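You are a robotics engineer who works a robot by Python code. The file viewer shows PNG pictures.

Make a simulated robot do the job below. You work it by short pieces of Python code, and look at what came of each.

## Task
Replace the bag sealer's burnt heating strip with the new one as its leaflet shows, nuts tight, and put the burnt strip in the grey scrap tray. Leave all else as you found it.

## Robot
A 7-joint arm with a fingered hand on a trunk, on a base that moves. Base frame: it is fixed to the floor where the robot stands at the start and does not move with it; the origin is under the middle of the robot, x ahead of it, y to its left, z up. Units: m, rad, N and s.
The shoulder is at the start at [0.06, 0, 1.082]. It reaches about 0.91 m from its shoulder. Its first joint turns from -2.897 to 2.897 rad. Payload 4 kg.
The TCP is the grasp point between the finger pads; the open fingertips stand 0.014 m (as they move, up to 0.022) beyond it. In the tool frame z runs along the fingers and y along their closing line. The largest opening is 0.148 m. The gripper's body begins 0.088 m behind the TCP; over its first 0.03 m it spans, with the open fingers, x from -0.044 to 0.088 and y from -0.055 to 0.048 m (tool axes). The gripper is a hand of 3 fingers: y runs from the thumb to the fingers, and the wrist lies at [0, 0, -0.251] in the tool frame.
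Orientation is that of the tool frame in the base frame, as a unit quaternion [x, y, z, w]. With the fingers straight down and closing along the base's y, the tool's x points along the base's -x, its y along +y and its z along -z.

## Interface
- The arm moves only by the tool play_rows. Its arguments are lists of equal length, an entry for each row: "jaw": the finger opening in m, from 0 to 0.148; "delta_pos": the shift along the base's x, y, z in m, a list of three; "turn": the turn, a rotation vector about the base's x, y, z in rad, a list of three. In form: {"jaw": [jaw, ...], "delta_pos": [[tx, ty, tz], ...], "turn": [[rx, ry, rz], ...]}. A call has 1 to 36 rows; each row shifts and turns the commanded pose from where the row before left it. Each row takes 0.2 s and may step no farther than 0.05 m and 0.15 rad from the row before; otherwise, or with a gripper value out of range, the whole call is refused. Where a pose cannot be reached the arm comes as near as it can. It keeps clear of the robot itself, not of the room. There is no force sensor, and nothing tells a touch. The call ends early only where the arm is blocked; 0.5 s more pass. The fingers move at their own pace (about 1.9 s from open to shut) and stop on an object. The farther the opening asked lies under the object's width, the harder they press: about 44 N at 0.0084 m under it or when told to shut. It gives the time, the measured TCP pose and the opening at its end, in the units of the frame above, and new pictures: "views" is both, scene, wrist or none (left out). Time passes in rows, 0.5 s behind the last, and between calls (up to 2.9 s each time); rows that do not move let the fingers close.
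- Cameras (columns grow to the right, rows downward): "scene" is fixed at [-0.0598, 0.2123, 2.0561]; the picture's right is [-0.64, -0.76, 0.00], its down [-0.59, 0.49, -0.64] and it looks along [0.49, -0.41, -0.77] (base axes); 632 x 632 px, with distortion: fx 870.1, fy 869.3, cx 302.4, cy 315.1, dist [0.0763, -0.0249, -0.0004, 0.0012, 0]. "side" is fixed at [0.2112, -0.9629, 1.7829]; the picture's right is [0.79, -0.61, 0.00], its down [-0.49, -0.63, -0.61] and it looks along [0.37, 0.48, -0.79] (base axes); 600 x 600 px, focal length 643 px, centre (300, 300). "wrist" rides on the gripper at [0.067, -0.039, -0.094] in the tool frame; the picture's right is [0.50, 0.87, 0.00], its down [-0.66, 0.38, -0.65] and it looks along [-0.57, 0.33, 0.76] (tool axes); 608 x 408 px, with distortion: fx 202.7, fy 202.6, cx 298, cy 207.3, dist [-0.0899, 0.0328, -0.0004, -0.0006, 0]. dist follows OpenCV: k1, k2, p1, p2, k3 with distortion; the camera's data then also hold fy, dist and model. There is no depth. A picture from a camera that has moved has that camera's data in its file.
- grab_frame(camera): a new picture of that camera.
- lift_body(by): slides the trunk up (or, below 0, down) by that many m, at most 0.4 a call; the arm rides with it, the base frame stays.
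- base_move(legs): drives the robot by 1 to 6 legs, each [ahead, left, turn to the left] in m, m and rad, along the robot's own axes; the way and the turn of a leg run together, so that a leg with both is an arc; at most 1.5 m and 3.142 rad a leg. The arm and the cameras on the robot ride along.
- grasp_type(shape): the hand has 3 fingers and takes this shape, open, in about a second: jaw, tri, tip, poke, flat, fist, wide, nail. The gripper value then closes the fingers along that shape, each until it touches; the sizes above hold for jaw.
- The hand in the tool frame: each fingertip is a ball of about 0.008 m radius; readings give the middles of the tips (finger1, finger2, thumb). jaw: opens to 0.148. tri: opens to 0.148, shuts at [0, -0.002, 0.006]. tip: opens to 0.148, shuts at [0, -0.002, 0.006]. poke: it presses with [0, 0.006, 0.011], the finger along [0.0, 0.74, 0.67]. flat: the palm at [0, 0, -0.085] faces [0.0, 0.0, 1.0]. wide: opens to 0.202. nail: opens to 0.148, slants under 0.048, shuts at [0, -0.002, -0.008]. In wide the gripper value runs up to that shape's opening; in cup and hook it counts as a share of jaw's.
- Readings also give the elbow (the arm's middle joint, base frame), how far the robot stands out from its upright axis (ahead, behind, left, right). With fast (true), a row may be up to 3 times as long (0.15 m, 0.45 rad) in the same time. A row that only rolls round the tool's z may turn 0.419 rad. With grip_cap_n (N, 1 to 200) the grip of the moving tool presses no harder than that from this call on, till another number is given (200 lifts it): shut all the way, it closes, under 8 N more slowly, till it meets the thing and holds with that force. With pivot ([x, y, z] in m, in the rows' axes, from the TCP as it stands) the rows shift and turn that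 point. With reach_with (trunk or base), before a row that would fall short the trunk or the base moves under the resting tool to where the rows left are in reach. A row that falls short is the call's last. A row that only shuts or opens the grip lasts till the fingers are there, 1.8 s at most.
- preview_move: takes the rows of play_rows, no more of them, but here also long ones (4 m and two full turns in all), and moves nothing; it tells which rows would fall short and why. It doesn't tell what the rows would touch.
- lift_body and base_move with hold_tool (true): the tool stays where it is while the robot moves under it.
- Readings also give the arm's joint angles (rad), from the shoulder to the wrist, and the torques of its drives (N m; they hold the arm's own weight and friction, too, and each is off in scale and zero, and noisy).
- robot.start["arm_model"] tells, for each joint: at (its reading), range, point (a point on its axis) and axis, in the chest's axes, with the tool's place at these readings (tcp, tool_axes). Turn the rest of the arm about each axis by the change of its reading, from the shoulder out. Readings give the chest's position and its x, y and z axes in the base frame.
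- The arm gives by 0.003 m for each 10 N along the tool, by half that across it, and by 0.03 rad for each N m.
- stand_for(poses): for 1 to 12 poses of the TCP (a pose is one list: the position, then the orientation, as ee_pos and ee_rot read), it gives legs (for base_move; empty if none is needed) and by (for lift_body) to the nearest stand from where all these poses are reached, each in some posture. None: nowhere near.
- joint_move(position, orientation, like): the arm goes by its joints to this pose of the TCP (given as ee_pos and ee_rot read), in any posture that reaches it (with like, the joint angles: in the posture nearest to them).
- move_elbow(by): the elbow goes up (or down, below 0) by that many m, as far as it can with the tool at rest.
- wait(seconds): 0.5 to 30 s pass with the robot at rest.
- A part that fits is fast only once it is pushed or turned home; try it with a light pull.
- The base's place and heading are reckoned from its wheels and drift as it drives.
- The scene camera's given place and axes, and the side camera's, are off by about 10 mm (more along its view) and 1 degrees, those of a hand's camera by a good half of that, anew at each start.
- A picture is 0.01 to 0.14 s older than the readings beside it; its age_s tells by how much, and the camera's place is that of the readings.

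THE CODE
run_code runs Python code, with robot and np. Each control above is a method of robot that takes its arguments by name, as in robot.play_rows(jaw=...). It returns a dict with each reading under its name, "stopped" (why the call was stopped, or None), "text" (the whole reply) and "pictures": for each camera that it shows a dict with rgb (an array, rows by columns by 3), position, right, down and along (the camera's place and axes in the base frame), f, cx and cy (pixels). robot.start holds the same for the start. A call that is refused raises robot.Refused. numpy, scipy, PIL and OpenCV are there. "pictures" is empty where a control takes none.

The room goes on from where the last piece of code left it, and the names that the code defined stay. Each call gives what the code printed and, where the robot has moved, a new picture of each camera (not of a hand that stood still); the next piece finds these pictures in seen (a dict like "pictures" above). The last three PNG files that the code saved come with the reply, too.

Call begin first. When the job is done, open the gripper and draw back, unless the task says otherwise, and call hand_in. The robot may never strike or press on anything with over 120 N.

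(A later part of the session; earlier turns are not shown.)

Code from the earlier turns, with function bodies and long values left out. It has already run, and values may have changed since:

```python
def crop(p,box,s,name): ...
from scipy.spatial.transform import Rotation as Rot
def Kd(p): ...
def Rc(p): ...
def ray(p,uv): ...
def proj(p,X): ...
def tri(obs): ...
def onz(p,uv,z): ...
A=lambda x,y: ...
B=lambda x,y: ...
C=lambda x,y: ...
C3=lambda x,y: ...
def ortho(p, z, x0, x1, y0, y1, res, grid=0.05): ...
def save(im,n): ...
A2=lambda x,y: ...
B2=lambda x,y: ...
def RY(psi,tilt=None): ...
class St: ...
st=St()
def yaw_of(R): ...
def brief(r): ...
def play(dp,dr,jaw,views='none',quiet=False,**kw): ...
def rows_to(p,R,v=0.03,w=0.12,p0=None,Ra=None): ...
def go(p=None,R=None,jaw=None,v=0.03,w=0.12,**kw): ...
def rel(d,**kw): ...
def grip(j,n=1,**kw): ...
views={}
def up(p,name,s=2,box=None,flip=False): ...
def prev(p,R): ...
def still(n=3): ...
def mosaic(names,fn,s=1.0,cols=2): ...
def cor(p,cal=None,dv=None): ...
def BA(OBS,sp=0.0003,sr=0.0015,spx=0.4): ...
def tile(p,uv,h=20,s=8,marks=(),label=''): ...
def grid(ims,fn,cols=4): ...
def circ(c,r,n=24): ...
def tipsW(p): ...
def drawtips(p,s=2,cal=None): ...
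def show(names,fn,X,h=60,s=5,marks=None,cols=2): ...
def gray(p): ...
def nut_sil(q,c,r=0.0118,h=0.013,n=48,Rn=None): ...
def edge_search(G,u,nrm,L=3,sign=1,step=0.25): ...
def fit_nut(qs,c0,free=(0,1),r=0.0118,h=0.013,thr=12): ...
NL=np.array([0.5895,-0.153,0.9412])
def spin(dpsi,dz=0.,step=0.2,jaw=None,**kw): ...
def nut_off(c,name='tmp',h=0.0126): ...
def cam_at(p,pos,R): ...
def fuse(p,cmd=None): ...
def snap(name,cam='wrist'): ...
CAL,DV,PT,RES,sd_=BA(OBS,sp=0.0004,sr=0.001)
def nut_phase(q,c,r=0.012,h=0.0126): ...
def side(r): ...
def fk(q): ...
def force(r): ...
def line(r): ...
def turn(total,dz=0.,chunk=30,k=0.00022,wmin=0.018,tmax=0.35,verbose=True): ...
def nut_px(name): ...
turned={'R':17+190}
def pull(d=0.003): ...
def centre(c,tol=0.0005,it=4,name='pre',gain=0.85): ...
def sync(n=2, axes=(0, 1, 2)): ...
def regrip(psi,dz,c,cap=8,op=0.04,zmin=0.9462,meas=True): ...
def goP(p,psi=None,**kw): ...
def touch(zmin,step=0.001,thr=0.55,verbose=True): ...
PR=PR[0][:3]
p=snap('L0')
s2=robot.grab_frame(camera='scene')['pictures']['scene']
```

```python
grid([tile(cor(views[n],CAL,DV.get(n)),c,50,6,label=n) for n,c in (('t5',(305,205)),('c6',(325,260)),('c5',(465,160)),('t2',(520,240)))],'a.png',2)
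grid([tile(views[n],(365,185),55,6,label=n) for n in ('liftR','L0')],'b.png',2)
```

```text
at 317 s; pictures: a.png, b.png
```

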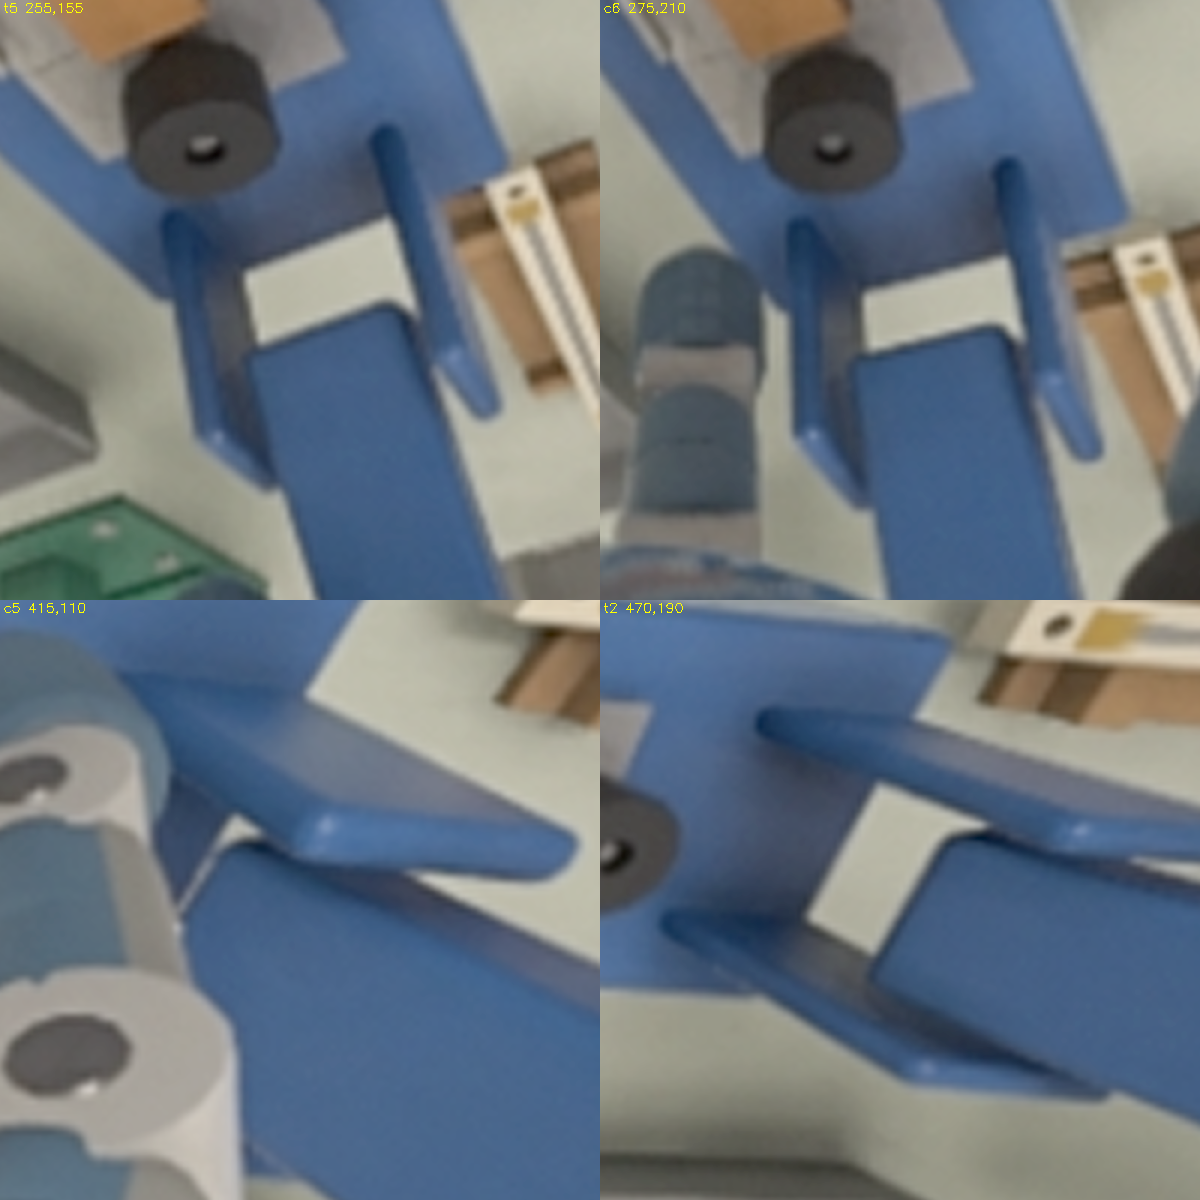

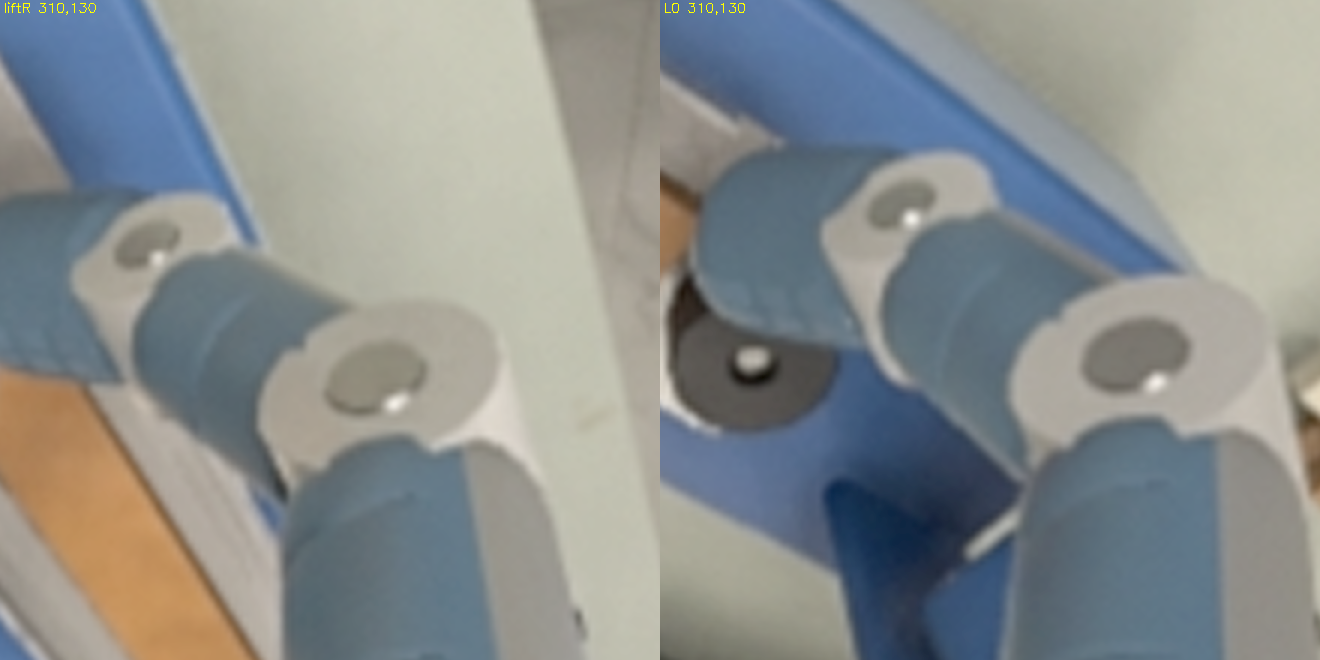

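```python
def T(u0,v0,s,ox=0,oy=0): return lambda x,y:(u0+(x-ox+0.5)/s-0.5,v0+(y-oy+0.5)/s-0.5)
Q=lambda n:cor(views[n],CAL,DV.get(n))
a,b,c,d=T(255,155,6),T(275,210,6,600),T(415,110,6,0,600),T(470,190,6,600,600)
e0=np.array([0.5895-0.5685,-0.153+0.3912,0]);e0/=np.linalg.norm(e0); n0=np.array([e0[1],-e0[0],0])
for k,o in {'near top':[('t5',a(450,355)),('c6',b(1048,380)),('c5',c(310,835)),('t2',d(1060,838))],
 'far top':[('t5',a(210,440)),('c6',b(808,438)),('t2',d(915,1072))],
 'near bot':[('t5',a(386,130)),('c6',b(1008,162)),('t2',d(762,720))],
 'far bot':[('t5',a(175,215)),('c6',b(800,222)),('t2',d(668,922))],
 'lever bot near':[('t5',a(395,305)),('c6',b(1000,328)),('c5',c(232,848)),('t2',d(955,838))],
 'strip hole':[('t5',a(516,192)),('c6',b(1146,259)),('t2',d(1058,627))]}.items():
    X,res=tri([(Q(n),uv) for n,uv in o]); v=X-[0.5895,-0.1535,0]; print(k,X,'along %.4f across %.4f r %.4f'%(v@e0,v@n0,np.hypot(*v[:2])),np.round(res,4))
qt=cor(cam_at(views['L0'],np.zeros(3),Rot.identity()))
u=np.array([np.cos(np.pi/6),np.sin(np.pi/6),0]); w=np.array([np.sin(np.pi/6),-np.cos(np.pi/6),0])
def onplane(uv,off=0.009):
    o,v=ray(qt,uv); X=o+v*(off-o@w)/(v@w); return np.array([X@u,X[2]])
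a,b=T(310,130,6),T(310,130,6,660)
for off in (0.008,0.010):
  print('grip: distal',onplane(a(147,244),off),'outer',onplane(a(228,222),off),'middle',onplane(a(376,378),off),'outer',onplane(a(500,360),off),onplane(a(440,300),off))
  print('0.04: distal',onplane(b(901,204),off),'outer',onplane(b(992,185),off),'middle',onplane(b(1136,355),off),'outer',onplane(b(1270,335),off),onplane(b(1200,275),off))
```

```text
near top [ 0.5705 -0.1144  0.9715] along 0.0373 across -0.0224 r 0.0435 [0.0006 0.0004 0.0004 0.001 ]
far top [ 0.6133 -0.12    0.9727] along 0.0355 across 0.0207 r 0.0411 [0.0003 0.0006 0.0006]
near bot [ 0.5682 -0.12    0.9282] along 0.0315 across -0.0241 r 0.0397 [0.0003 0.0001 0.0003]
far bot [ 0.612  -0.1218  0.9267] along 0.0336 across 0.0196 r 0.0389 [0.0007 0.     0.0008]
lever bot near [ 0.5786 -0.1094  0.9559] along 0.0430 across -0.0147 r 0.0454 [0.0006 0.0004 0.0006 0.0005]
strip hole [ 0.5628 -0.014   0.8842] along 0.1367 across -0.0389 r 0.1421 [0.0001 0.0003 0.0002]
grip: distal [ 0.0343 -0.0083] outer [ 0.0419 -0.0108] middle [ 0.0479 -0.0384] outer [ 0.0557 -0.0415] [ 0.0543 -0.0329]
0.04: distal [ 0.0436 -0.0089] outer [ 0.0513 -0.0123] middle [ 0.0546 -0.0401] outer [ 0.0625 -0.0432] [ 0.061  -0.0347]
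grip: distal [ 0.0347 -0.0117] outer [ 0.0421 -0.014 ] middle [ 0.0478 -0.0407] outer [ 0.0554 -0.0437] [ 0.054  -0.0354]
0.04: distal [ 0.0437 -0.0122] outer [ 0.0512 -0.0155] middle [ 0.0543 -0.0424] outer [ 0.0619 -0.0454] [ 0.0605 -0.0372]
at 317 s; pictures: none, as the robot has not moved
```

```python
for n in ('g0',):
    save(tile(views[n],(335,190),55,6,label=n),'b.png')
NL=np.array([0.5898,-0.1545,0.9417])
goP([0.5898,-0.19,0.966],-11); goP([NL[0],NL[1],0.966],v=0.012); sync(2,(2,))
centre(NL,tol=0.001,it=3); ph0=nut_phase(cor(views['pre']),NL); print('phase',ph0)
goP([st.p[0],st.p[1],0.9462],v=0.005,jaw=0.034); centre(NL); line(st.r)
up(views['pre'],'a.png',3,box=(150,100,450,320))
```

```text
centred: off [0.39 0.24] nut [ 0.5907 -0.1538  0.9417] cmd [ 0.5898 -0.1545  0.9672]
phase (np.float64(2.6), np.float64(0.16))
  centred: off [0.24 0.87] nut [ 0.5901 -0.154   0.9417] cmd [ 0.5893 -0.1544  0.9462]
psi -11 cmd [ 0.5893 -0.1544  0.9462] err [ 0.7 -0.6 -1.6] w 0.0354 tipz [0.0068, 0.0056, 0.0045] F [-0.06 -0.15 -0.04] t2,t4 -7.8 -3.91
at 323 s; pictures: scene, wrist, side, b.png, a.png
```

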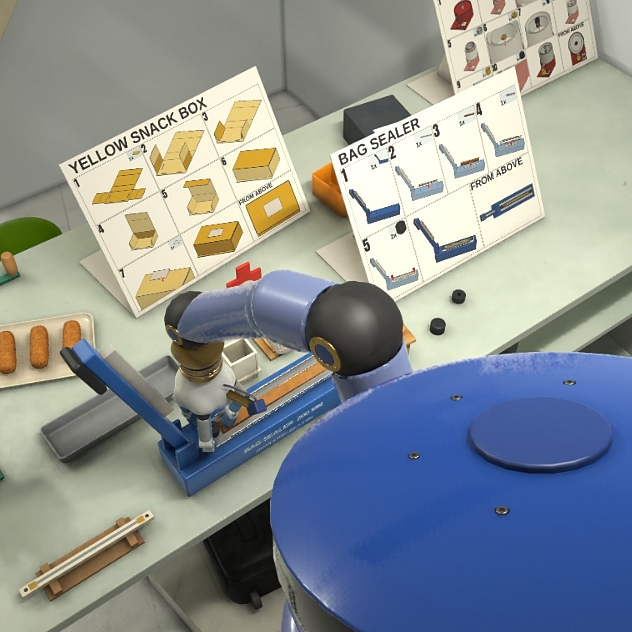

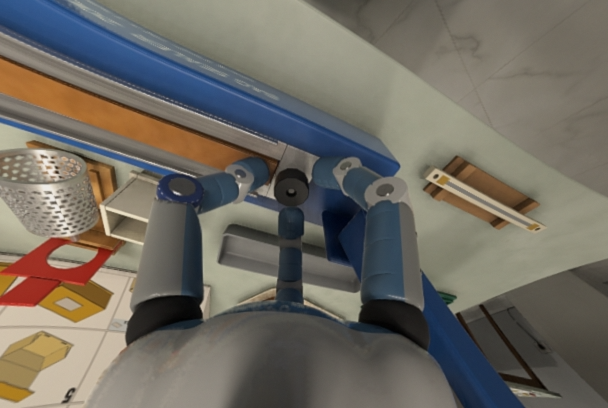

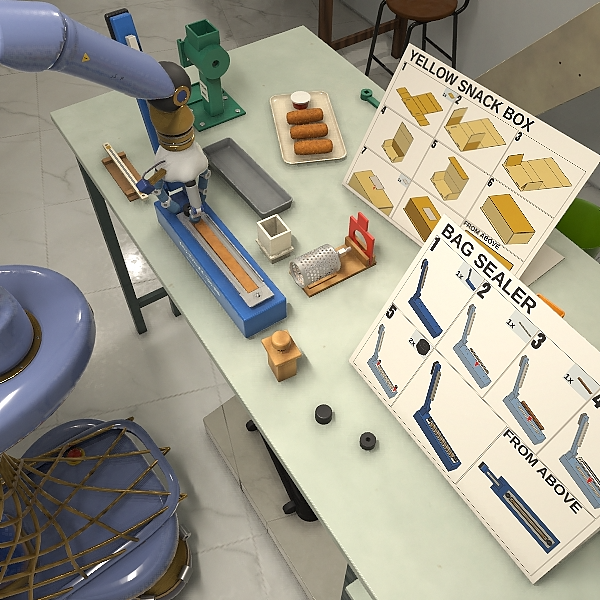

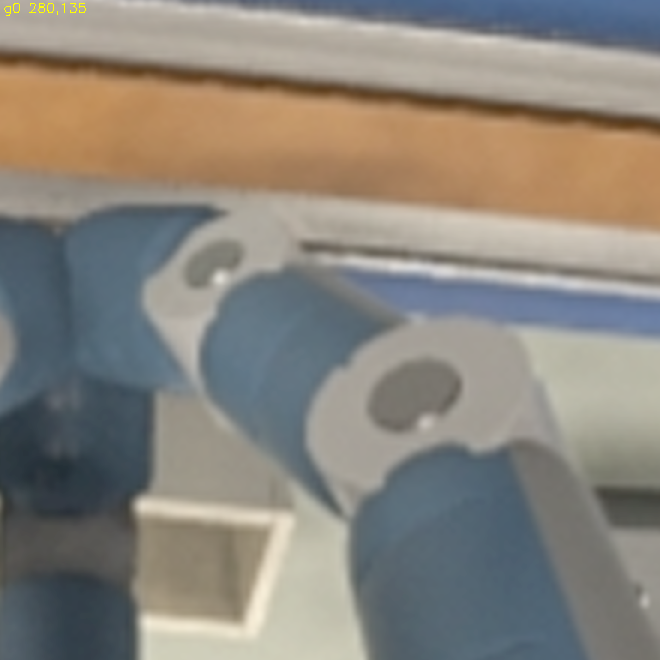

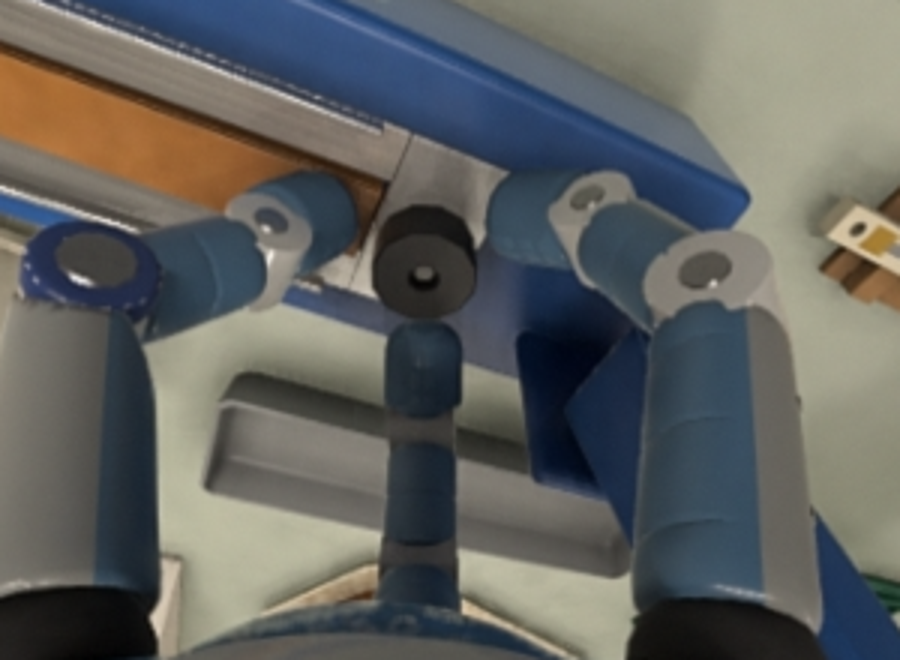

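```python
a=T(280,135,6); print('shut: distal',onplane(a(213,263)),'outer',onplane(a(298,243)),'middle',onplane(a(414,394)),'outer',onplane(a(530,370)),onplane(a(490,320)))
rel([0,0,0.001],quiet=True); line(st.r)
grip(0.0,1,quiet=True,grip_cap_n=12); line(st.r)
turn(15,chunk=3,wmin=0.0165,tmax=0.5)
p=snap('u1'); up(p,'a.png',3,box=(150,100,450,320))
grip(0.034,1,quiet=True); line(st.r); p=snap('u2'); print(nut_phase(cor(p),NL),fit_nut([cor(p)],NL,r=0.012,h=0.0126))
```

```text
shut: distal [ 0.0228 -0.0094] outer [ 0.0313 -0.0125] middle [ 0.0374 -0.0383] outer [ 0.0456 -0.0407] [ 0.0444 -0.0337]
psi -11 cmd [ 0.5893 -0.1544  0.9472] err [ 1.3 -1.  -1.7] w 0.0333 tipz [0.0068, 0.0056, 0.0056] F [ 0.41 -0.38 -0.05] t2,t4 -8.39 -4.13
psi -11 cmd [ 0.5893 -0.1544  0.9472] err [ 1.1 -0.8 -2.1] w 0.0199 tipz [0.0061, 0.0055, 0.0064] F [-1.03  0.61  0.02] t2,t4 -8.3 -4.22
psi -8 cmd [ 0.5891 -0.1543  0.9472] err [ 1.  -0.9 -2.1] w 0.02 tipz [0.0052, 0.0061, 0.0046] F [-1.11 -0.2  -0.01] t2,t4 -9.02 -4.77
psi -5 cmd [ 0.5888 -0.1544  0.9472] err [ 1.4  1.3 -2.7] w 0.02 tipz [0.0052, 0.0061, 0.0059] F [-1.35 -0.2  -0.  ] t2,t4 -8.85 -4.94
psi -2 cmd [ 0.5885 -0.1544  0.9472] err [ 1.7  1.3 -2.7] w 0.0198 tipz [0.0052, 0.0061, 0.0059] F [-0.48 -0.71 -0.03] t2,t4 -9.07 -4.91
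psi 1 cmd [ 0.5884 -0.1546  0.9472] err [ 1.7  1.4 -2.6] w 0.019 tipz [0.0058, 0.0061, 0.0059] F [-0.78 -0.83 -0.02] t2,t4 -8.84 -4.75
psi 4 cmd [ 0.5883 -0.1547  0.9472] err [ 1.8  1.1 -2.4] w 0.0196 tipz [0.0061, 0.0065, 0.0048] F [ 1.25  1.03 -0.08] t2,t4 -9.45 -4.51
psi 4 cmd [ 0.5883 -0.1547  0.9472] err [ 0.5 -0.1 -0.1] w 0.0324 tipz [0.0063, 0.0062, 0.0059] F [0.1  0.12 0.  ] t2,t4 -8.04 -3.87
(np.float64(11.7), np.float64(0.2)) (array([ 0.5898, -0.1534,  0.9417,  0.012 ,  0.0126]), 0.1379791086890898, 46)
at 329 s; pictures: scene, wrist, side, a.png
```

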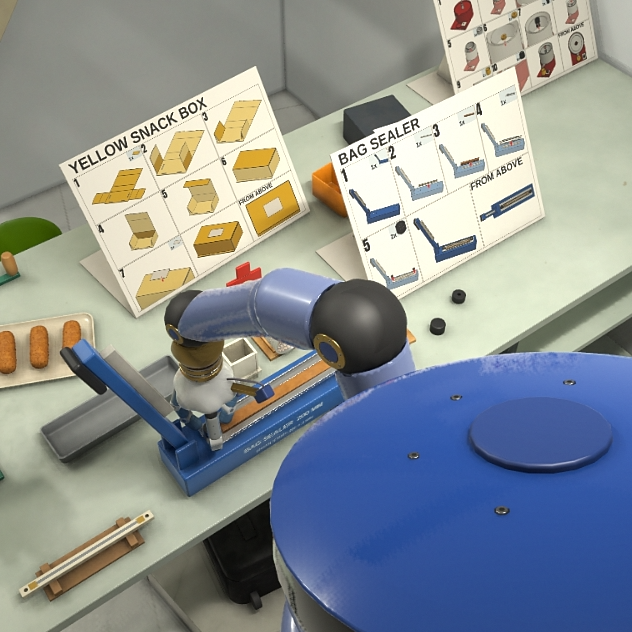

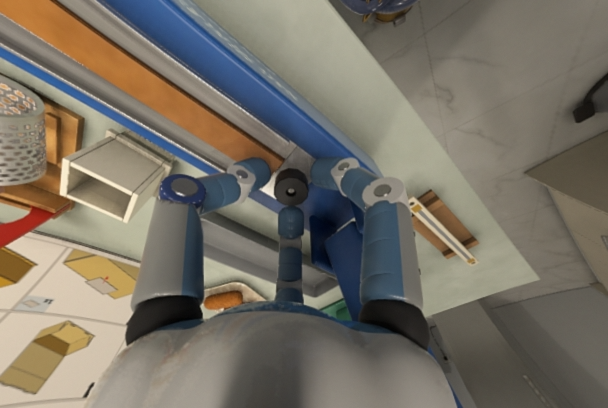

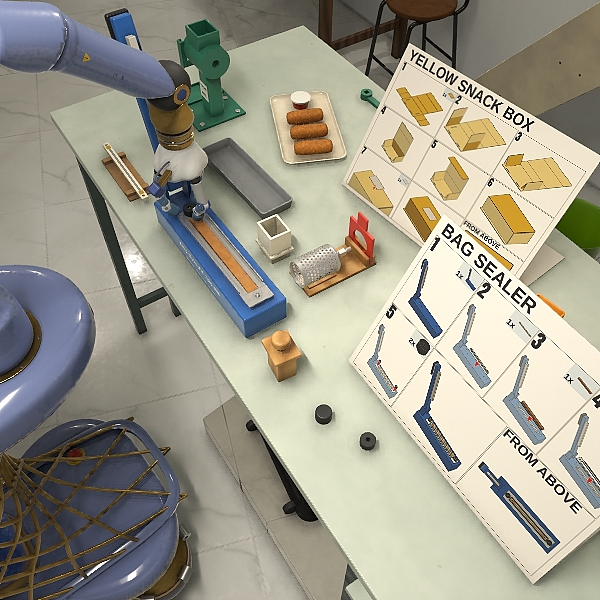

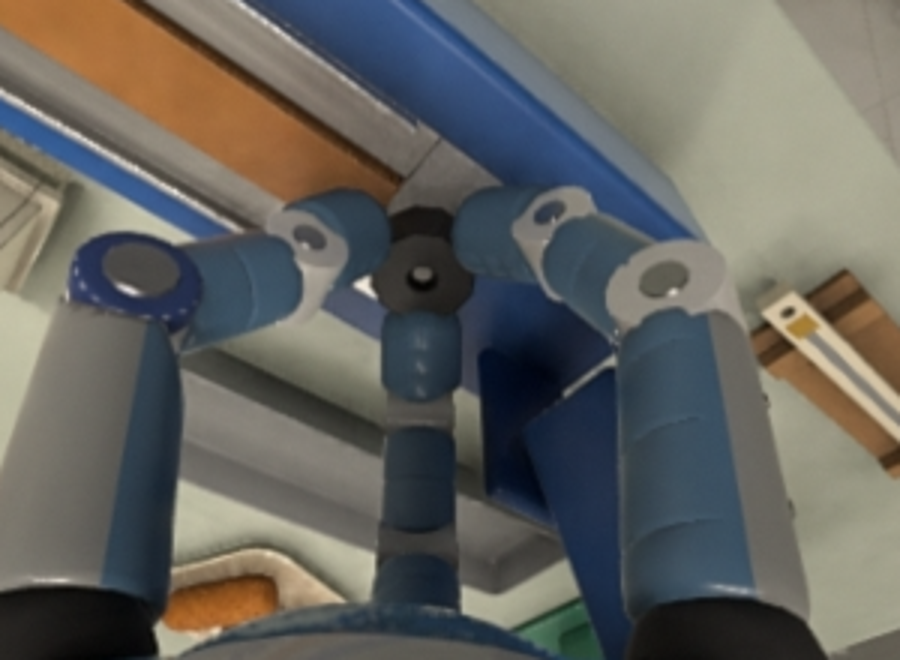

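```python
for k in range(2):
    goP([st.p[0],st.p[1],0.9478],-12); centre(NL,tol=0.0006)
    grip(0.0,1,quiet=True,grip_cap_n=12); turn(17,chunk=9,wmin=0.0165,tmax=0.5)
    grip(0.034,1,quiet=True); p=snap('u2'); print(nut_phase(cor(p),NL))
goP([st.p[0],st.p[1],0.968],v=0.008); goP([st.p[0],st.p[1],0.968],-4); sync(2,(2,))
centre(NL,tol=0.0005); ph0=nut_phase(cor(views['pre']),NL); print('phase',ph0)
grip(0.0,1,quiet=True,grip_cap_n=20); line(st.r); print(st.r['fingertips'])
goP([st.p[0],st.p[1],0.961],v=0.004); line(st.r)
print(touch(0.953,step=0.001,thr=0.7))
p=snap('top0'); up(p,'a.png',3,box=(150,100,450,320))
```

```text
centred: off [0.06 0.51] nut [ 0.5906 -0.1534  0.9417] cmd [ 0.5908 -0.1539  0.9478]
psi -4 cmd [ 0.5904 -0.1537  0.9478] err [ 1.1  0.7 -2.3] w 0.0209 tipz [0.0061, 0.0046, 0.005] F [-1.27  0.28 -0.1 ] t2,t4 -9.64 -5.69
psi 5 cmd [ 0.5901 -0.1536  0.9478] err [ 1.4  0.6 -2. ] w 0.0209 tipz [0.0061, 0.0046, 0.005] F [-1.19  1.16 -0.08] t2,t4 -10.75 -6.1
(np.float64(26.7), np.float64(0.2))
  centred: off [ 0.35 -0.27] nut [ 0.5901 -0.1539  0.9417] cmd [ 0.5896 -0.1548  0.9478]
psi -4 cmd [ 0.5897 -0.1547  0.9478] err [ 0.5  1.5 -1.2] w 0.0207 tipz [0.0059, 0.0058, 0.0051] F [ 2.04  1.84 -0.11] t2,t4 -10.6 -5.13
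psi 5 cmd [ 0.5901 -0.1543  0.9478] err [ 0.7  0.3 -1.9] w 0.0206 tipz [0.0058, 0.0058, 0.0051] F [-0.22  2.22 -0.05] t2,t4 -10.3 -5.7
(np.float64(10.4), np.float64(0.18))
  centred: off [-0.18 -0.25] nut [ 0.5895 -0.1536  0.9417] cmd [ 0.5891 -0.1539  0.9674]
phase (np.float64(11.7), np.float64(0.17))
psi -4 cmd [ 0.5891 -0.1539  0.9674] err [0.8 0.6 0.4] w 0.0 tipz [0.0074, 0.0064, 0.0055] F [0.06 0.14 0.01] t2,t4 -7.95 -4.13
[[0.0053, 0.0027, 0.0074], [-0.0053, 0.0025, 0.0064], [-0.0002, -0.0058, 0.0055]]
psi -4 cmd [ 0.5891 -0.1539  0.961 ] err [0.6 0.6 1.5] w 0.0 tipz [0.0074, 0.0064, 0.0055] F [-0.14  0.11  0.01] t2,t4 -8.11 -3.9
psi -4 cmd [ 0.5891 -0.1539  0.96  ] err [ 0.6  1.  -0.3] w 0.0 tipz [0.0074, 0.0064, 0.0055] F [-0.1   0.15  0.02] t2,t4 -7.87 -3.89
psi -4 cmd [ 0.5891 -0.1539  0.959 ] err [1.3 0.7 0.8] w 0.0 tipz [0.0074, 0.0064, 0.0055] F [-0.25  0.32  0.03] t2,t4 -7.96 -3.96
psi -4 cmd [ 0.5891 -0.1539  0.958 ] err [1.3 0.6 1.1] w 0.0 tipz [0.0074, 0.0064, 0.0055] F [-0.37  0.57  0.05] t2,t4 -7.73 -4.08
psi -4 cmd [ 0.5891 -0.1539  0.957 ] err [1.4 0.7 1.9] w 0.0 tipz [0.0074, 0.0064, 0.0055] F [-0.37  0.36  0.05] t2,t4 -6.67 -3.3
psi -4 cmd [ 0.5891 -0.1539  0.956 ] err [1.4 0.7 2.8] w 0.0 tipz [0.0074, 0.0064, 0.0055] F [-0.59  0.47  0.06] t2,t4 -6.07 -2.91
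True
at 352 s; pictures: scene, wrist, side, a.png
```

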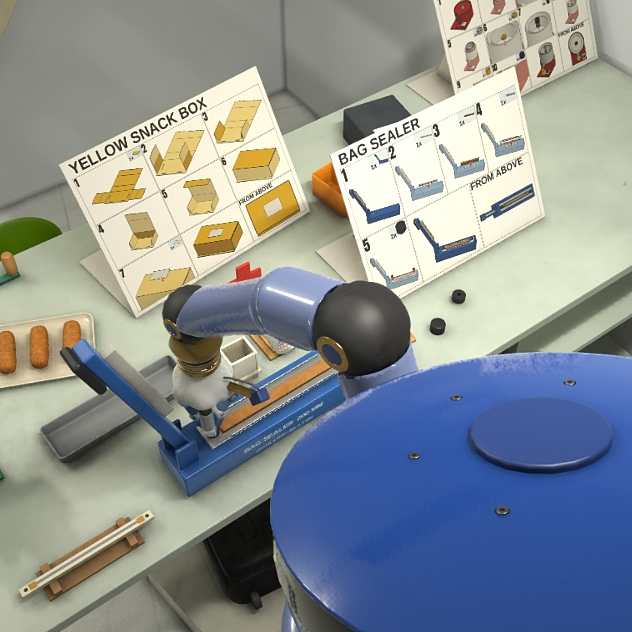

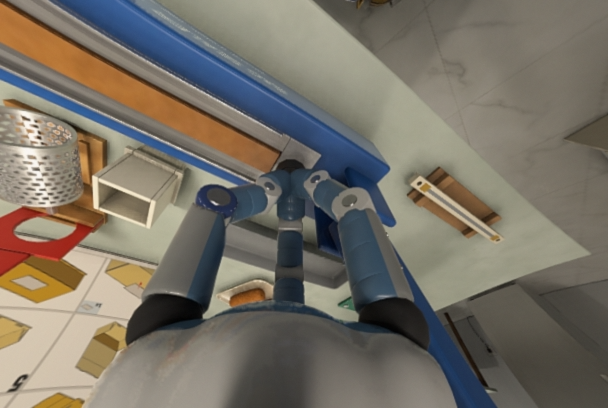

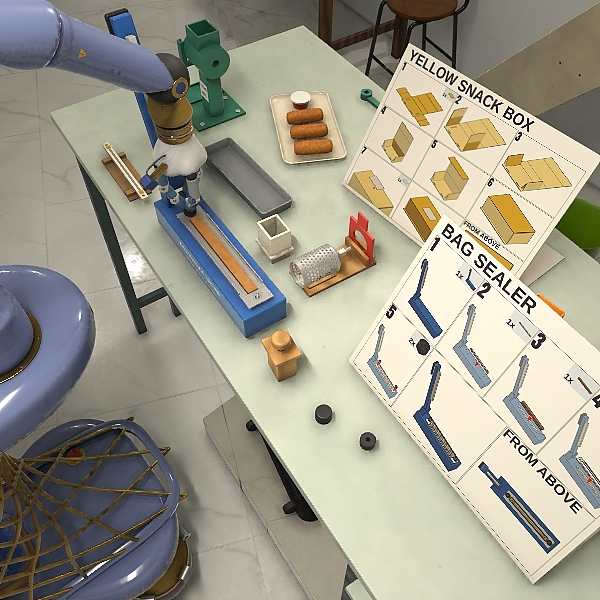

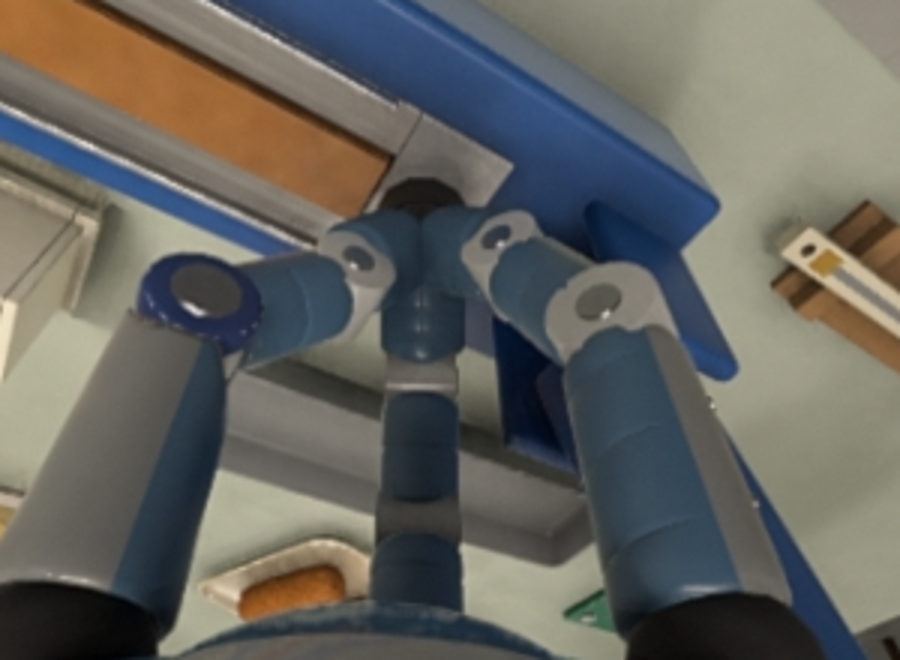

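```python
rel([0,0,-0.001],quiet=True); line(st.r)
ok=turn(75,chunk=12.5,wmin=-1,k=0.00015)
p=snap('top1'); up(p,'a.png',3,box=(150,100,450,320)); print(st.r['joint angles'])
if ok:
    goP([st.p[0],st.p[1],0.968],v=0.006); goP(st.p,-4); grip(0.04,1,quiet=True); line(st.r); p=snap('u2'); print(nut_phase(cor(p),NL),fit_nut([cor(p)],NL,r=0.012,h=0.0126))
    show(['pre','u2'],'b.png',NL,30,10)
```

```text
psi -4 cmd [ 0.5891 -0.1539  0.955 ] err [1.3 0.7 3.7] w 0.0 tipz [0.0052, 0.0064, 0.0055] F [ 1.12  1.16 -0.03] t2,t4 -5.59 -1.72
psi 8 cmd [ 0.5892 -0.1538  0.955 ] err [ 1.4 -0.4  3.6] w 0.0 tipz [0.0052, 0.0064, 0.0055] F [ 1.52  1.69 -0.07] t2,t4 -5.37 -2.02
psi 21 cmd [ 0.5895 -0.1535  0.955 ] err [ 1.6 -0.5  3.6] w 0.0 tipz [0.0052, 0.0061, 0.0055] F [ 0.33  0.36 -0.05] t2,t4 -5.66 -2.15
psi 34 cmd [ 0.5895 -0.1535  0.955 ] err [1.2 1.4 3.1] w 0.0 tipz [0.0052, 0.0063, 0.0055] F [ 1.5  -0.51 -0.03] t2,t4 -5.82 -1.81
psi 46 cmd [ 0.5897 -0.1536  0.955 ] err [0.9 1.3 3.2] w 0.0 tipz [0.0052, 0.0063, 0.0055] F [2.49 0.81 0.04] t2,t4 -6.03 -2.36
psi 58 cmd [ 0.5901 -0.1535  0.955 ] err [1.7 2.6 4. ] w 0.0 tipz [0.0052, 0.0062, 0.0055] F [ 0.19  0.84 -0.06] t2,t4 -6.17 -2.84
psi 71 cmd [ 0.5901 -0.1533  0.955 ] err [1.2 2.6 4. ] w 0.0 tipz [0.0052, 0.0058, 0.0055] F [ 2.37  0.48 -0.06] t2,t4 -6.36 -1.79
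[0.208, 0.339, 0.38, 1.957, -0.166, 0.869, -2.546]
psi -4 cmd [ 0.5901 -0.1533  0.968 ] err [ 0.9  0.7 -1.2] w 0.0399 tipz [0.0059, 0.0065, 0.0057] F [ 0.03  0.04 -0.02] t2,t4 -7.87 -4.15
(np.float64(11.9), np.float64(0.15)) (array([ 0.5902, -0.1538,  0.9417,  0.012 ,  0.0126]), 0.14752834768612227, 50)
at 361 s; pictures: scene, wrist, side, a.png, b.png
```

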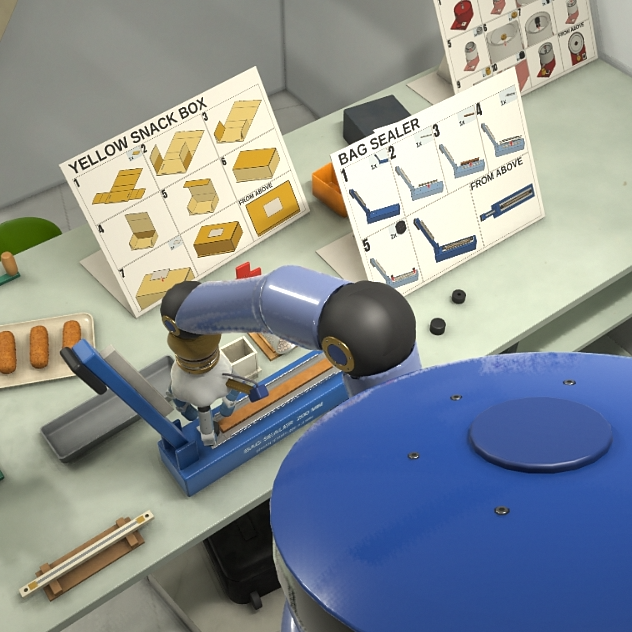

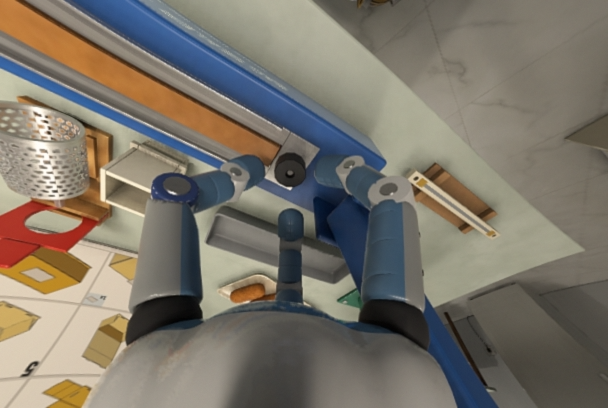

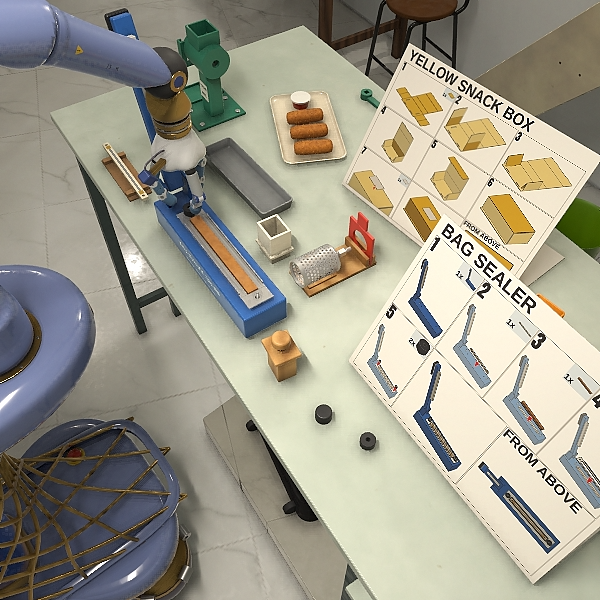

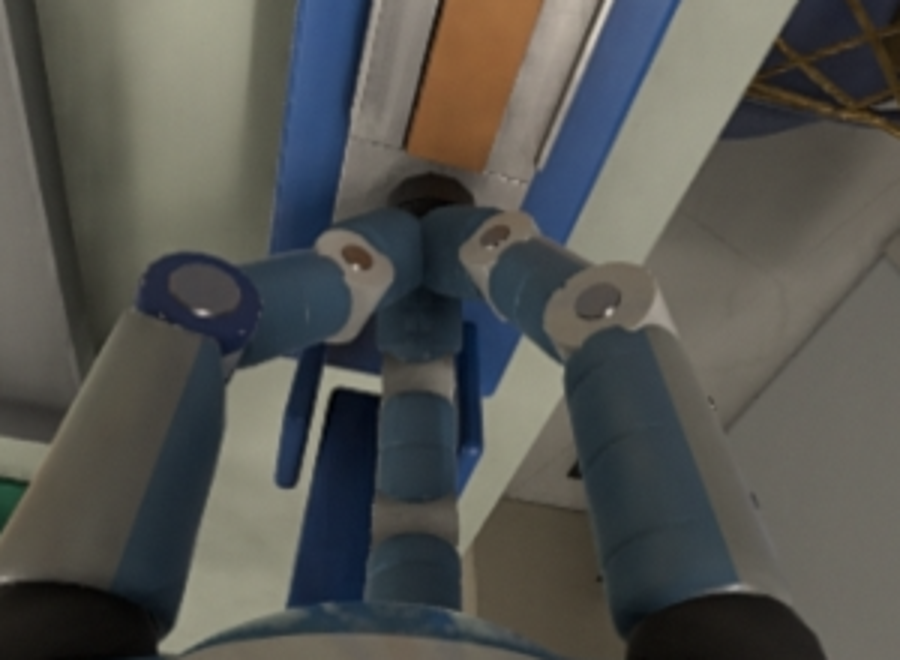

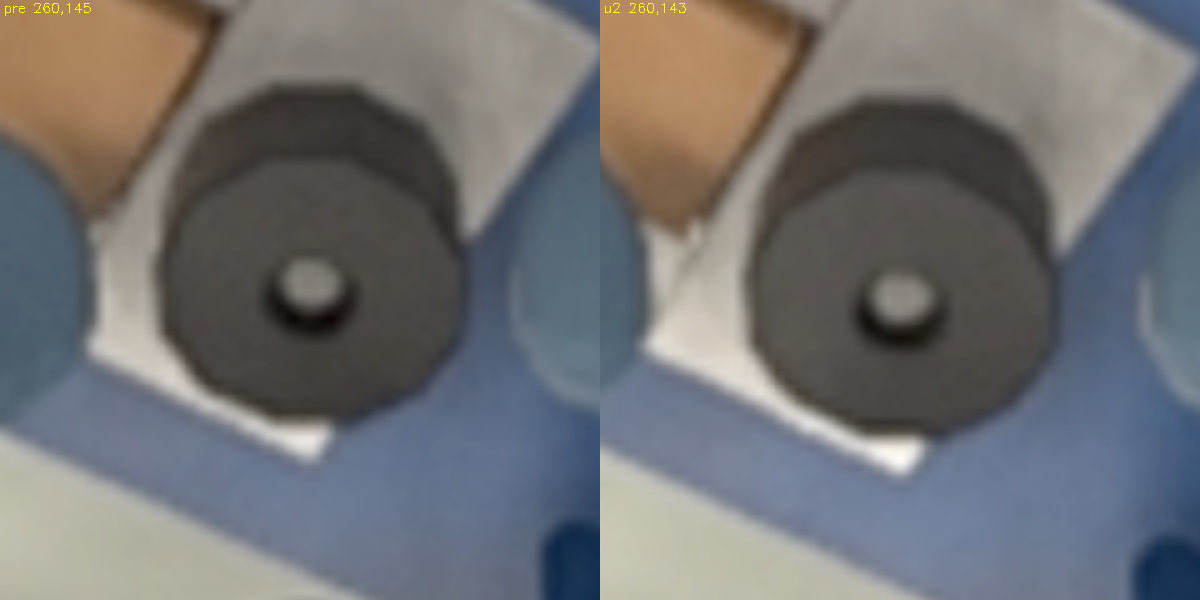

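```python
import time
t0=time.time()
turned['L']=39
def phase_step(ph,old,expect):
    d=(ph-old-expect+15)%30-15; return expect+d
st.ph=11.9
def short(c,a0,a1,z,cap=10,op=0.032,key='L',verbose=True):
    goP([st.p[0],st.p[1],z],a0,v=0.006,jaw=op); centre_q(c)
    grip(0.0,1,quiet=True,grip_cap_n=cap)
    if not 0.017<st.r['grip_width']<0.0235 or np.hypot(*force(st.r)[:2])>5: line(st.r); raise RuntimeError('bad grip')
    ok=turn(a1-a0,chunk=abs(a1-a0)/2+0.01,wmin=0.0165,tmax=0.4,verbose=False); F=force(st.r); rr=st.r
    grip(op,1,quiet=True); p=snap('u2'); ph,amp=nut_phase(cor(p),c); d=phase_step(ph,st.ph,(a1-a0)*0.75); st.ph=ph; turned[key]+=d
    zerr=(p['raw'][0][2]+p['raw'][1][2])/2-st.p[2]; st.p[2]+=0.4*zerr
    if verbose: print('  turned %.1f total %.0f'%(d,turned[key]),'F',np.round(F,2),'t4',rr['joint torques'][3],'zerr %.1f'%(zerr*1000),'nut',c)
    if not ok: raise RuntimeError('halt')
    return d,F
def centre_q(c,tol=0.0007,it=3,name='pre',gain=0.85):
    for i in range(it):
        p=snap(name); q=cor(p); x,m,n=fit_nut([q],c,r=0.012,h=0.0126)
        d=x[:2]-(p['ee_pos']+p['ee_R'].apply([0,0,0.006]))[:2]
        if n<30 or m>0.45 or np.linalg.norm(x[:2]-c[:2])>0.004: raise RuntimeError('bad nut fit %s %s %s %s'%(x,d,m,n))
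        if np.linalg.norm(d)<tol: break
        if i<it-1: rel([gain*d[0],gain*d[1],0],quiet=True)
    c[:2]=0.7*c[:2]+0.3*x[:2]
    if np.linalg.norm(d)>0.0017: raise RuntimeError('not centred')
centre_q(NL)
goP([st.p[0],st.p[1],0.955],-4,v=0.006,jaw=0.032)
for k in range(6): short(NL,-14,7,0.9468)
print(time.time()-t0)
```

```text
  turned 16.0 total 55 F [-0.95  0.18 -0.06] t4 -4.3 zerr -0.0 nut [ 0.5899 -0.1538  0.9417]
  turned 17.6 total 73 F [ 0.04  0.38 -0.06] t4 -4.49 zerr -0.8 nut [ 0.5901 -0.1538  0.9417]
  turned 15.0 total 88 F [ 0.12 -0.37 -0.02] t4 -3.95 zerr 0.8 nut [ 0.5902 -0.1536  0.9417]
  turned 17.5 total 105 F [-0.27 -0.48 -0.06] t4 -4.59 zerr 0.0 nut [ 0.5903 -0.1535  0.9417]
  turned 18.3 total 123 F [-0.22 -0.56 -0.04] t4 -4.4 zerr 0.7 nut [ 0.5901 -0.1535  0.9417]
  turned 19.1 total 142 F [-0.59  0.19 -0.05] t4 -4.35 zerr -0.6 nut [ 0.5903 -0.1535  0.9417]
50.55903506278992
at 395 s; pictures: scene, wrist, side
```

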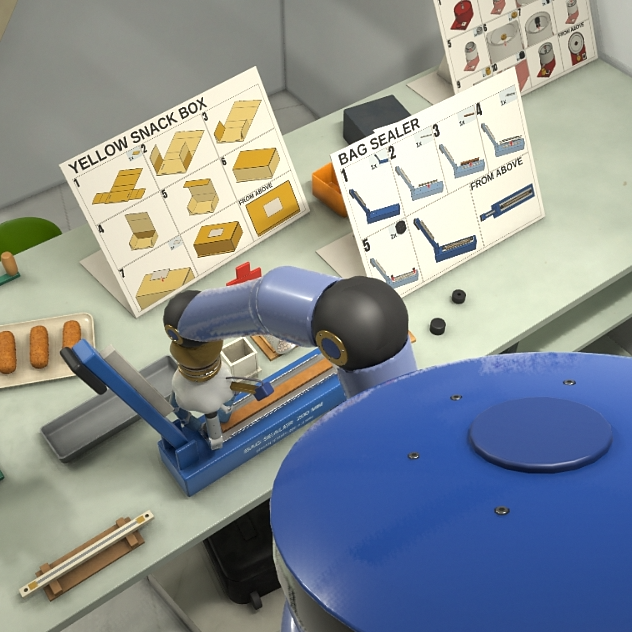

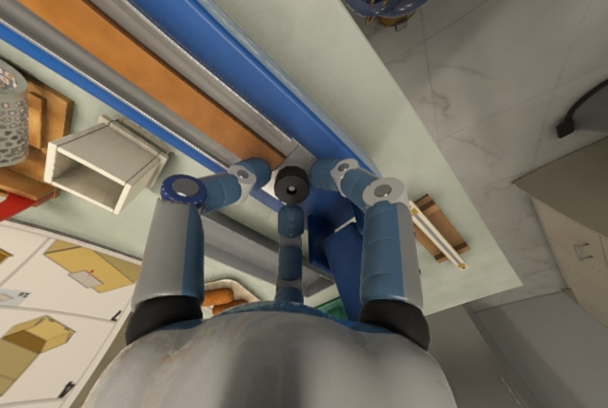

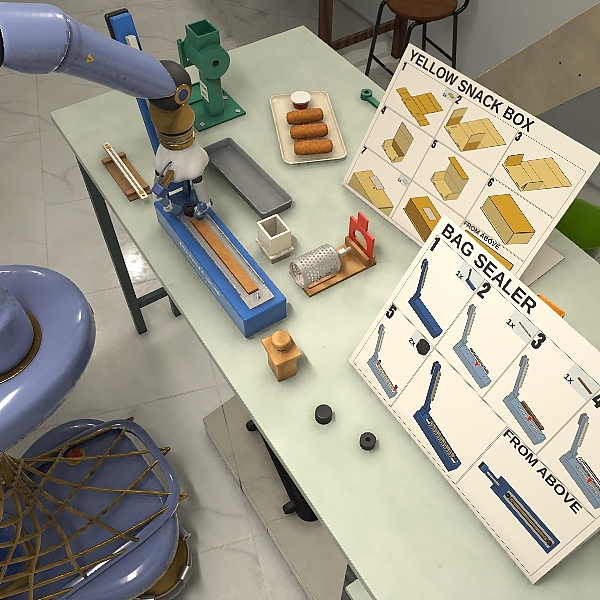

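```python
def zL(): return 0.9417+turned['L']/360*0.0012
t0=time.time()
for k in range(20):
    NL[2]=zL(); short(NL,-15,8,max(0.9468,NL[2]+0.0035))
print(time.time()-t0)
show(['pre','u2'],'b.png',NL,30,10)
```

```text
turned 20.3 total 163 F [-1.13  0.28 -0.04] t4 -4.66 zerr 0.4 nut [ 0.5901 -0.1538  0.9422]
  turned 22.2 total 185 F [-0.53 -0.14  0.02] t4 -4.32 zerr 0.0 nut [ 0.5899 -0.1539  0.9422]
  turned 21.8 total 207 F [-0.62  0.52 -0.03] t4 -4.7 zerr 0.5 nut [ 0.5897 -0.1539  0.9423]
  turned 22.3 total 229 F [ 0.03 -0.94 -0.04] t4 -4.21 zerr -0.0 nut [ 0.5898 -0.1539  0.9424]
  turned 22.1 total 251 F [-0.41 -0.96 -0.05] t4 -4.38 zerr -1.2 nut [ 0.5899 -0.1538  0.9425]
  turned 17.5 total 269 F [-0.72  0.05 -0.02] t4 -4.55 zerr -0.4 nut [ 0.5898 -0.1539  0.9425]
  turned 22.1 total 291 F [-0.59 -0.03 -0.02] t4 -4.08 zerr 0.2 nut [ 0.5897 -0.1536  0.9426]
  turned 21.2 total 312 F [ 2.69 -1.69 -0.01] t4 -3.46 zerr -0.1 nut [ 0.5896 -0.1536  0.9427]
  turned 19.5 total 332 F [ 0.12 -0.21  0.01] t4 -4.06 zerr 1.1 nut [ 0.5894 -0.1536  0.9427]
  turned 23.1 total 355 F [ 1.18 -0.15  0.  ] t4 -3.83 zerr -0.0 nut [ 0.5898 -0.1538  0.9428]
  turned 21.6 total 376 F [ 0.17  0.6  -0.02] t4 -4.51 zerr 0.3 nut [ 0.5898 -0.1537  0.9429]
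  turned 22.6 total 399 F [ 0.76 -0.65  0.03] t4 -4.29 zerr -0.3 nut [ 0.5899 -0.1535  0.943 ]
psi -15 cmd [ 0.5894 -0.154   0.9468] err [1.7 0.3 0. ] w 0.0168 tipz [0.0058, 0.0056, 0.0061] F [-1.62 -1.23 -0.02] t2,t4 -8.21 -4.23
Traceback (most recent call last):
  File "code48", line 5, in <module>
    NL[2]=zL(); short(NL,-15,8,max(0.9468,NL[2]+0.0035))
                ~~~~~^^^^^^^^^^^^^^^^^^^^^^^^^^^^^^^^^^^
  File "code47", line 11, in short
    if not 0.017<st.r['grip_width']<0.0235 or np.hypot(*force(st.r)[:2])>5: line(st.r); raise RuntimeError('bad grip')
                                                                                        ^^^^^^^^^^^^^^^^^^^^^^^^^^^^^^
RuntimeError: bad grip
at 462 s; pictures: scene, wrist, side
```

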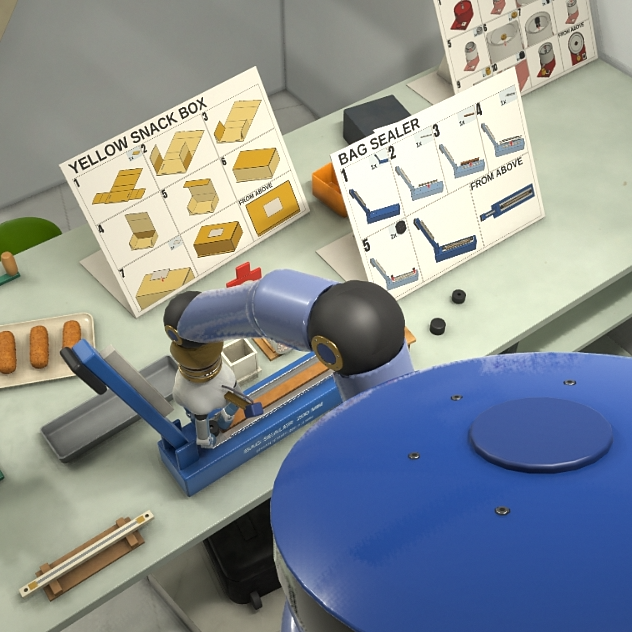

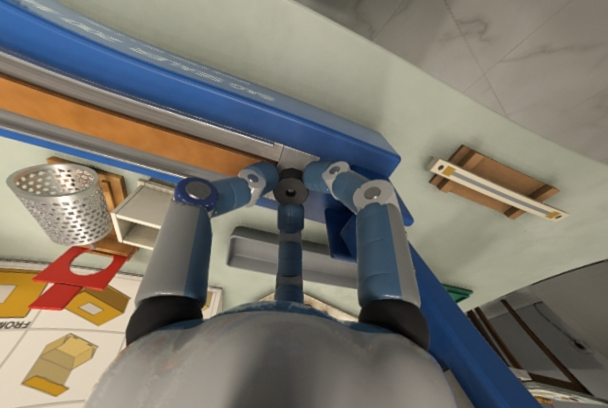

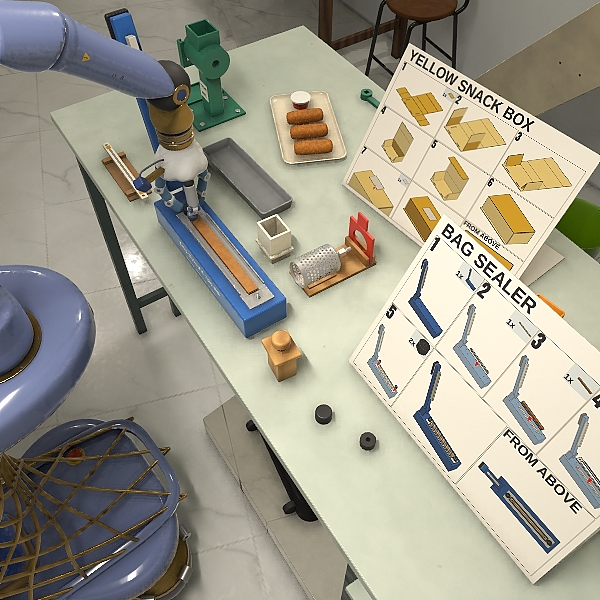

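```python
def short(c,a0,a1,z,cap=10,op=0.032,key='L',verbose=True,tmax=0.4):
    goP([st.p[0],st.p[1],z],a0,v=0.006,jaw=op); centre_q(c)
    grip(0.0,1,quiet=True,grip_cap_n=cap)
    if not 0.015<st.r['grip_width']<0.0245 or np.hypot(*force(st.r)[:2])>5: line(st.r); raise RuntimeError('bad grip')
    ok=turn(a1-a0,chunk=abs(a1-a0)/2+0.01,wmin=0.015,tmax=tmax,verbose=False); F=force(st.r); rr=st.r
    grip(op,1,quiet=True); p=snap('u2'); ph,amp=nut_phase(cor(p),c); d=phase_step(ph,st.ph,(a1-a0)*0.6); st.ph=ph; turned[key]+=d
    zerr=(p['raw'][0][2]+p['raw'][1][2])/2-st.p[2]; st.p[2]+=0.4*zerr
    if verbose: print('  turned %.1f total %.0f'%(d,turned[key]),'F',np.round(F,2),'t4',rr['joint torques'][3],'zerr %.1f'%(zerr*1000),'nut',c)
    if not ok: raise RuntimeError('halt')
    return d,F
grip(0.032,1,quiet=True)
t0=time.time()
for k in range(34):
    NL[2]=zL(); short(NL,-15,8,max(0.9468,NL[2]+0.0035),verbose=(k%3==0))
print(time.time()-t0,turned)
show(['pre','u2'],'b.png',NL,30,10)
```

```text
turned 20.8 total 420 F [-0.77 -0.31 -0.06] t4 -4.52 zerr 0.5 nut [ 0.5901 -0.1534  0.943 ]
  turned 21.4 total 484 F [-0.71  0.58 -0.02] t4 -4.11 zerr -0.4 nut [ 0.59   -0.1535  0.9432]
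  turned 21.9 total 547 F [ 0.13 -0.29 -0.03] t4 -4.48 zerr 0.9 nut [ 0.5902 -0.1538  0.9435]
  turned 22.2 total 612 F [-0.08  0.63 -0.03] t4 -4.23 zerr -0.8 nut [ 0.5897 -0.1538  0.9437]
  turned 20.0 total 676 F [-0.42 -0.07 -0.04] t4 -4.65 zerr 0.4 nut [ 0.5896 -0.1541  0.9439]
  turned 20.2 total 739 F [-1.17 -0.54 -0.06] t4 -4.66 zerr 0.6 nut [ 0.59   -0.1537  0.9441]
  turned 23.7 total 806 F [-1.61  1.63 -0.04] t4 -5.01 zerr -0.0 nut [ 0.5894 -0.1539  0.9443]
  turned 21.3 total 870 F [-1.1  -0.29 -0.04] t4 -4.94 zerr 0.3 nut [ 0.5897 -0.1538  0.9445]
  turned 22.6 total 934 F [ 0.33  0.17 -0.03] t4 -3.95 zerr -0.4 nut [ 0.5899 -0.1536  0.9447]
  turned 23.2 total 998 F [-0.69  0.08 -0.03] t4 -3.93 zerr -1.0 nut [ 0.5898 -0.1536  0.945 ]
  turned 20.6 total 1061 F [-0.63  0.   -0.04] t4 -4.31 zerr 0.8 nut [ 0.5899 -0.1536  0.9452]
  turned 19.1 total 1127 F [-0.31 -0.06 -0.06] t4 -4.57 zerr -0.3 nut [ 0.5902 -0.1537  0.9454]
316.1711370944977 {'R': 1497, 'L': np.float64(1126.6000000000001)}
at 655 s; pictures: scene, wrist, side, b.png
```

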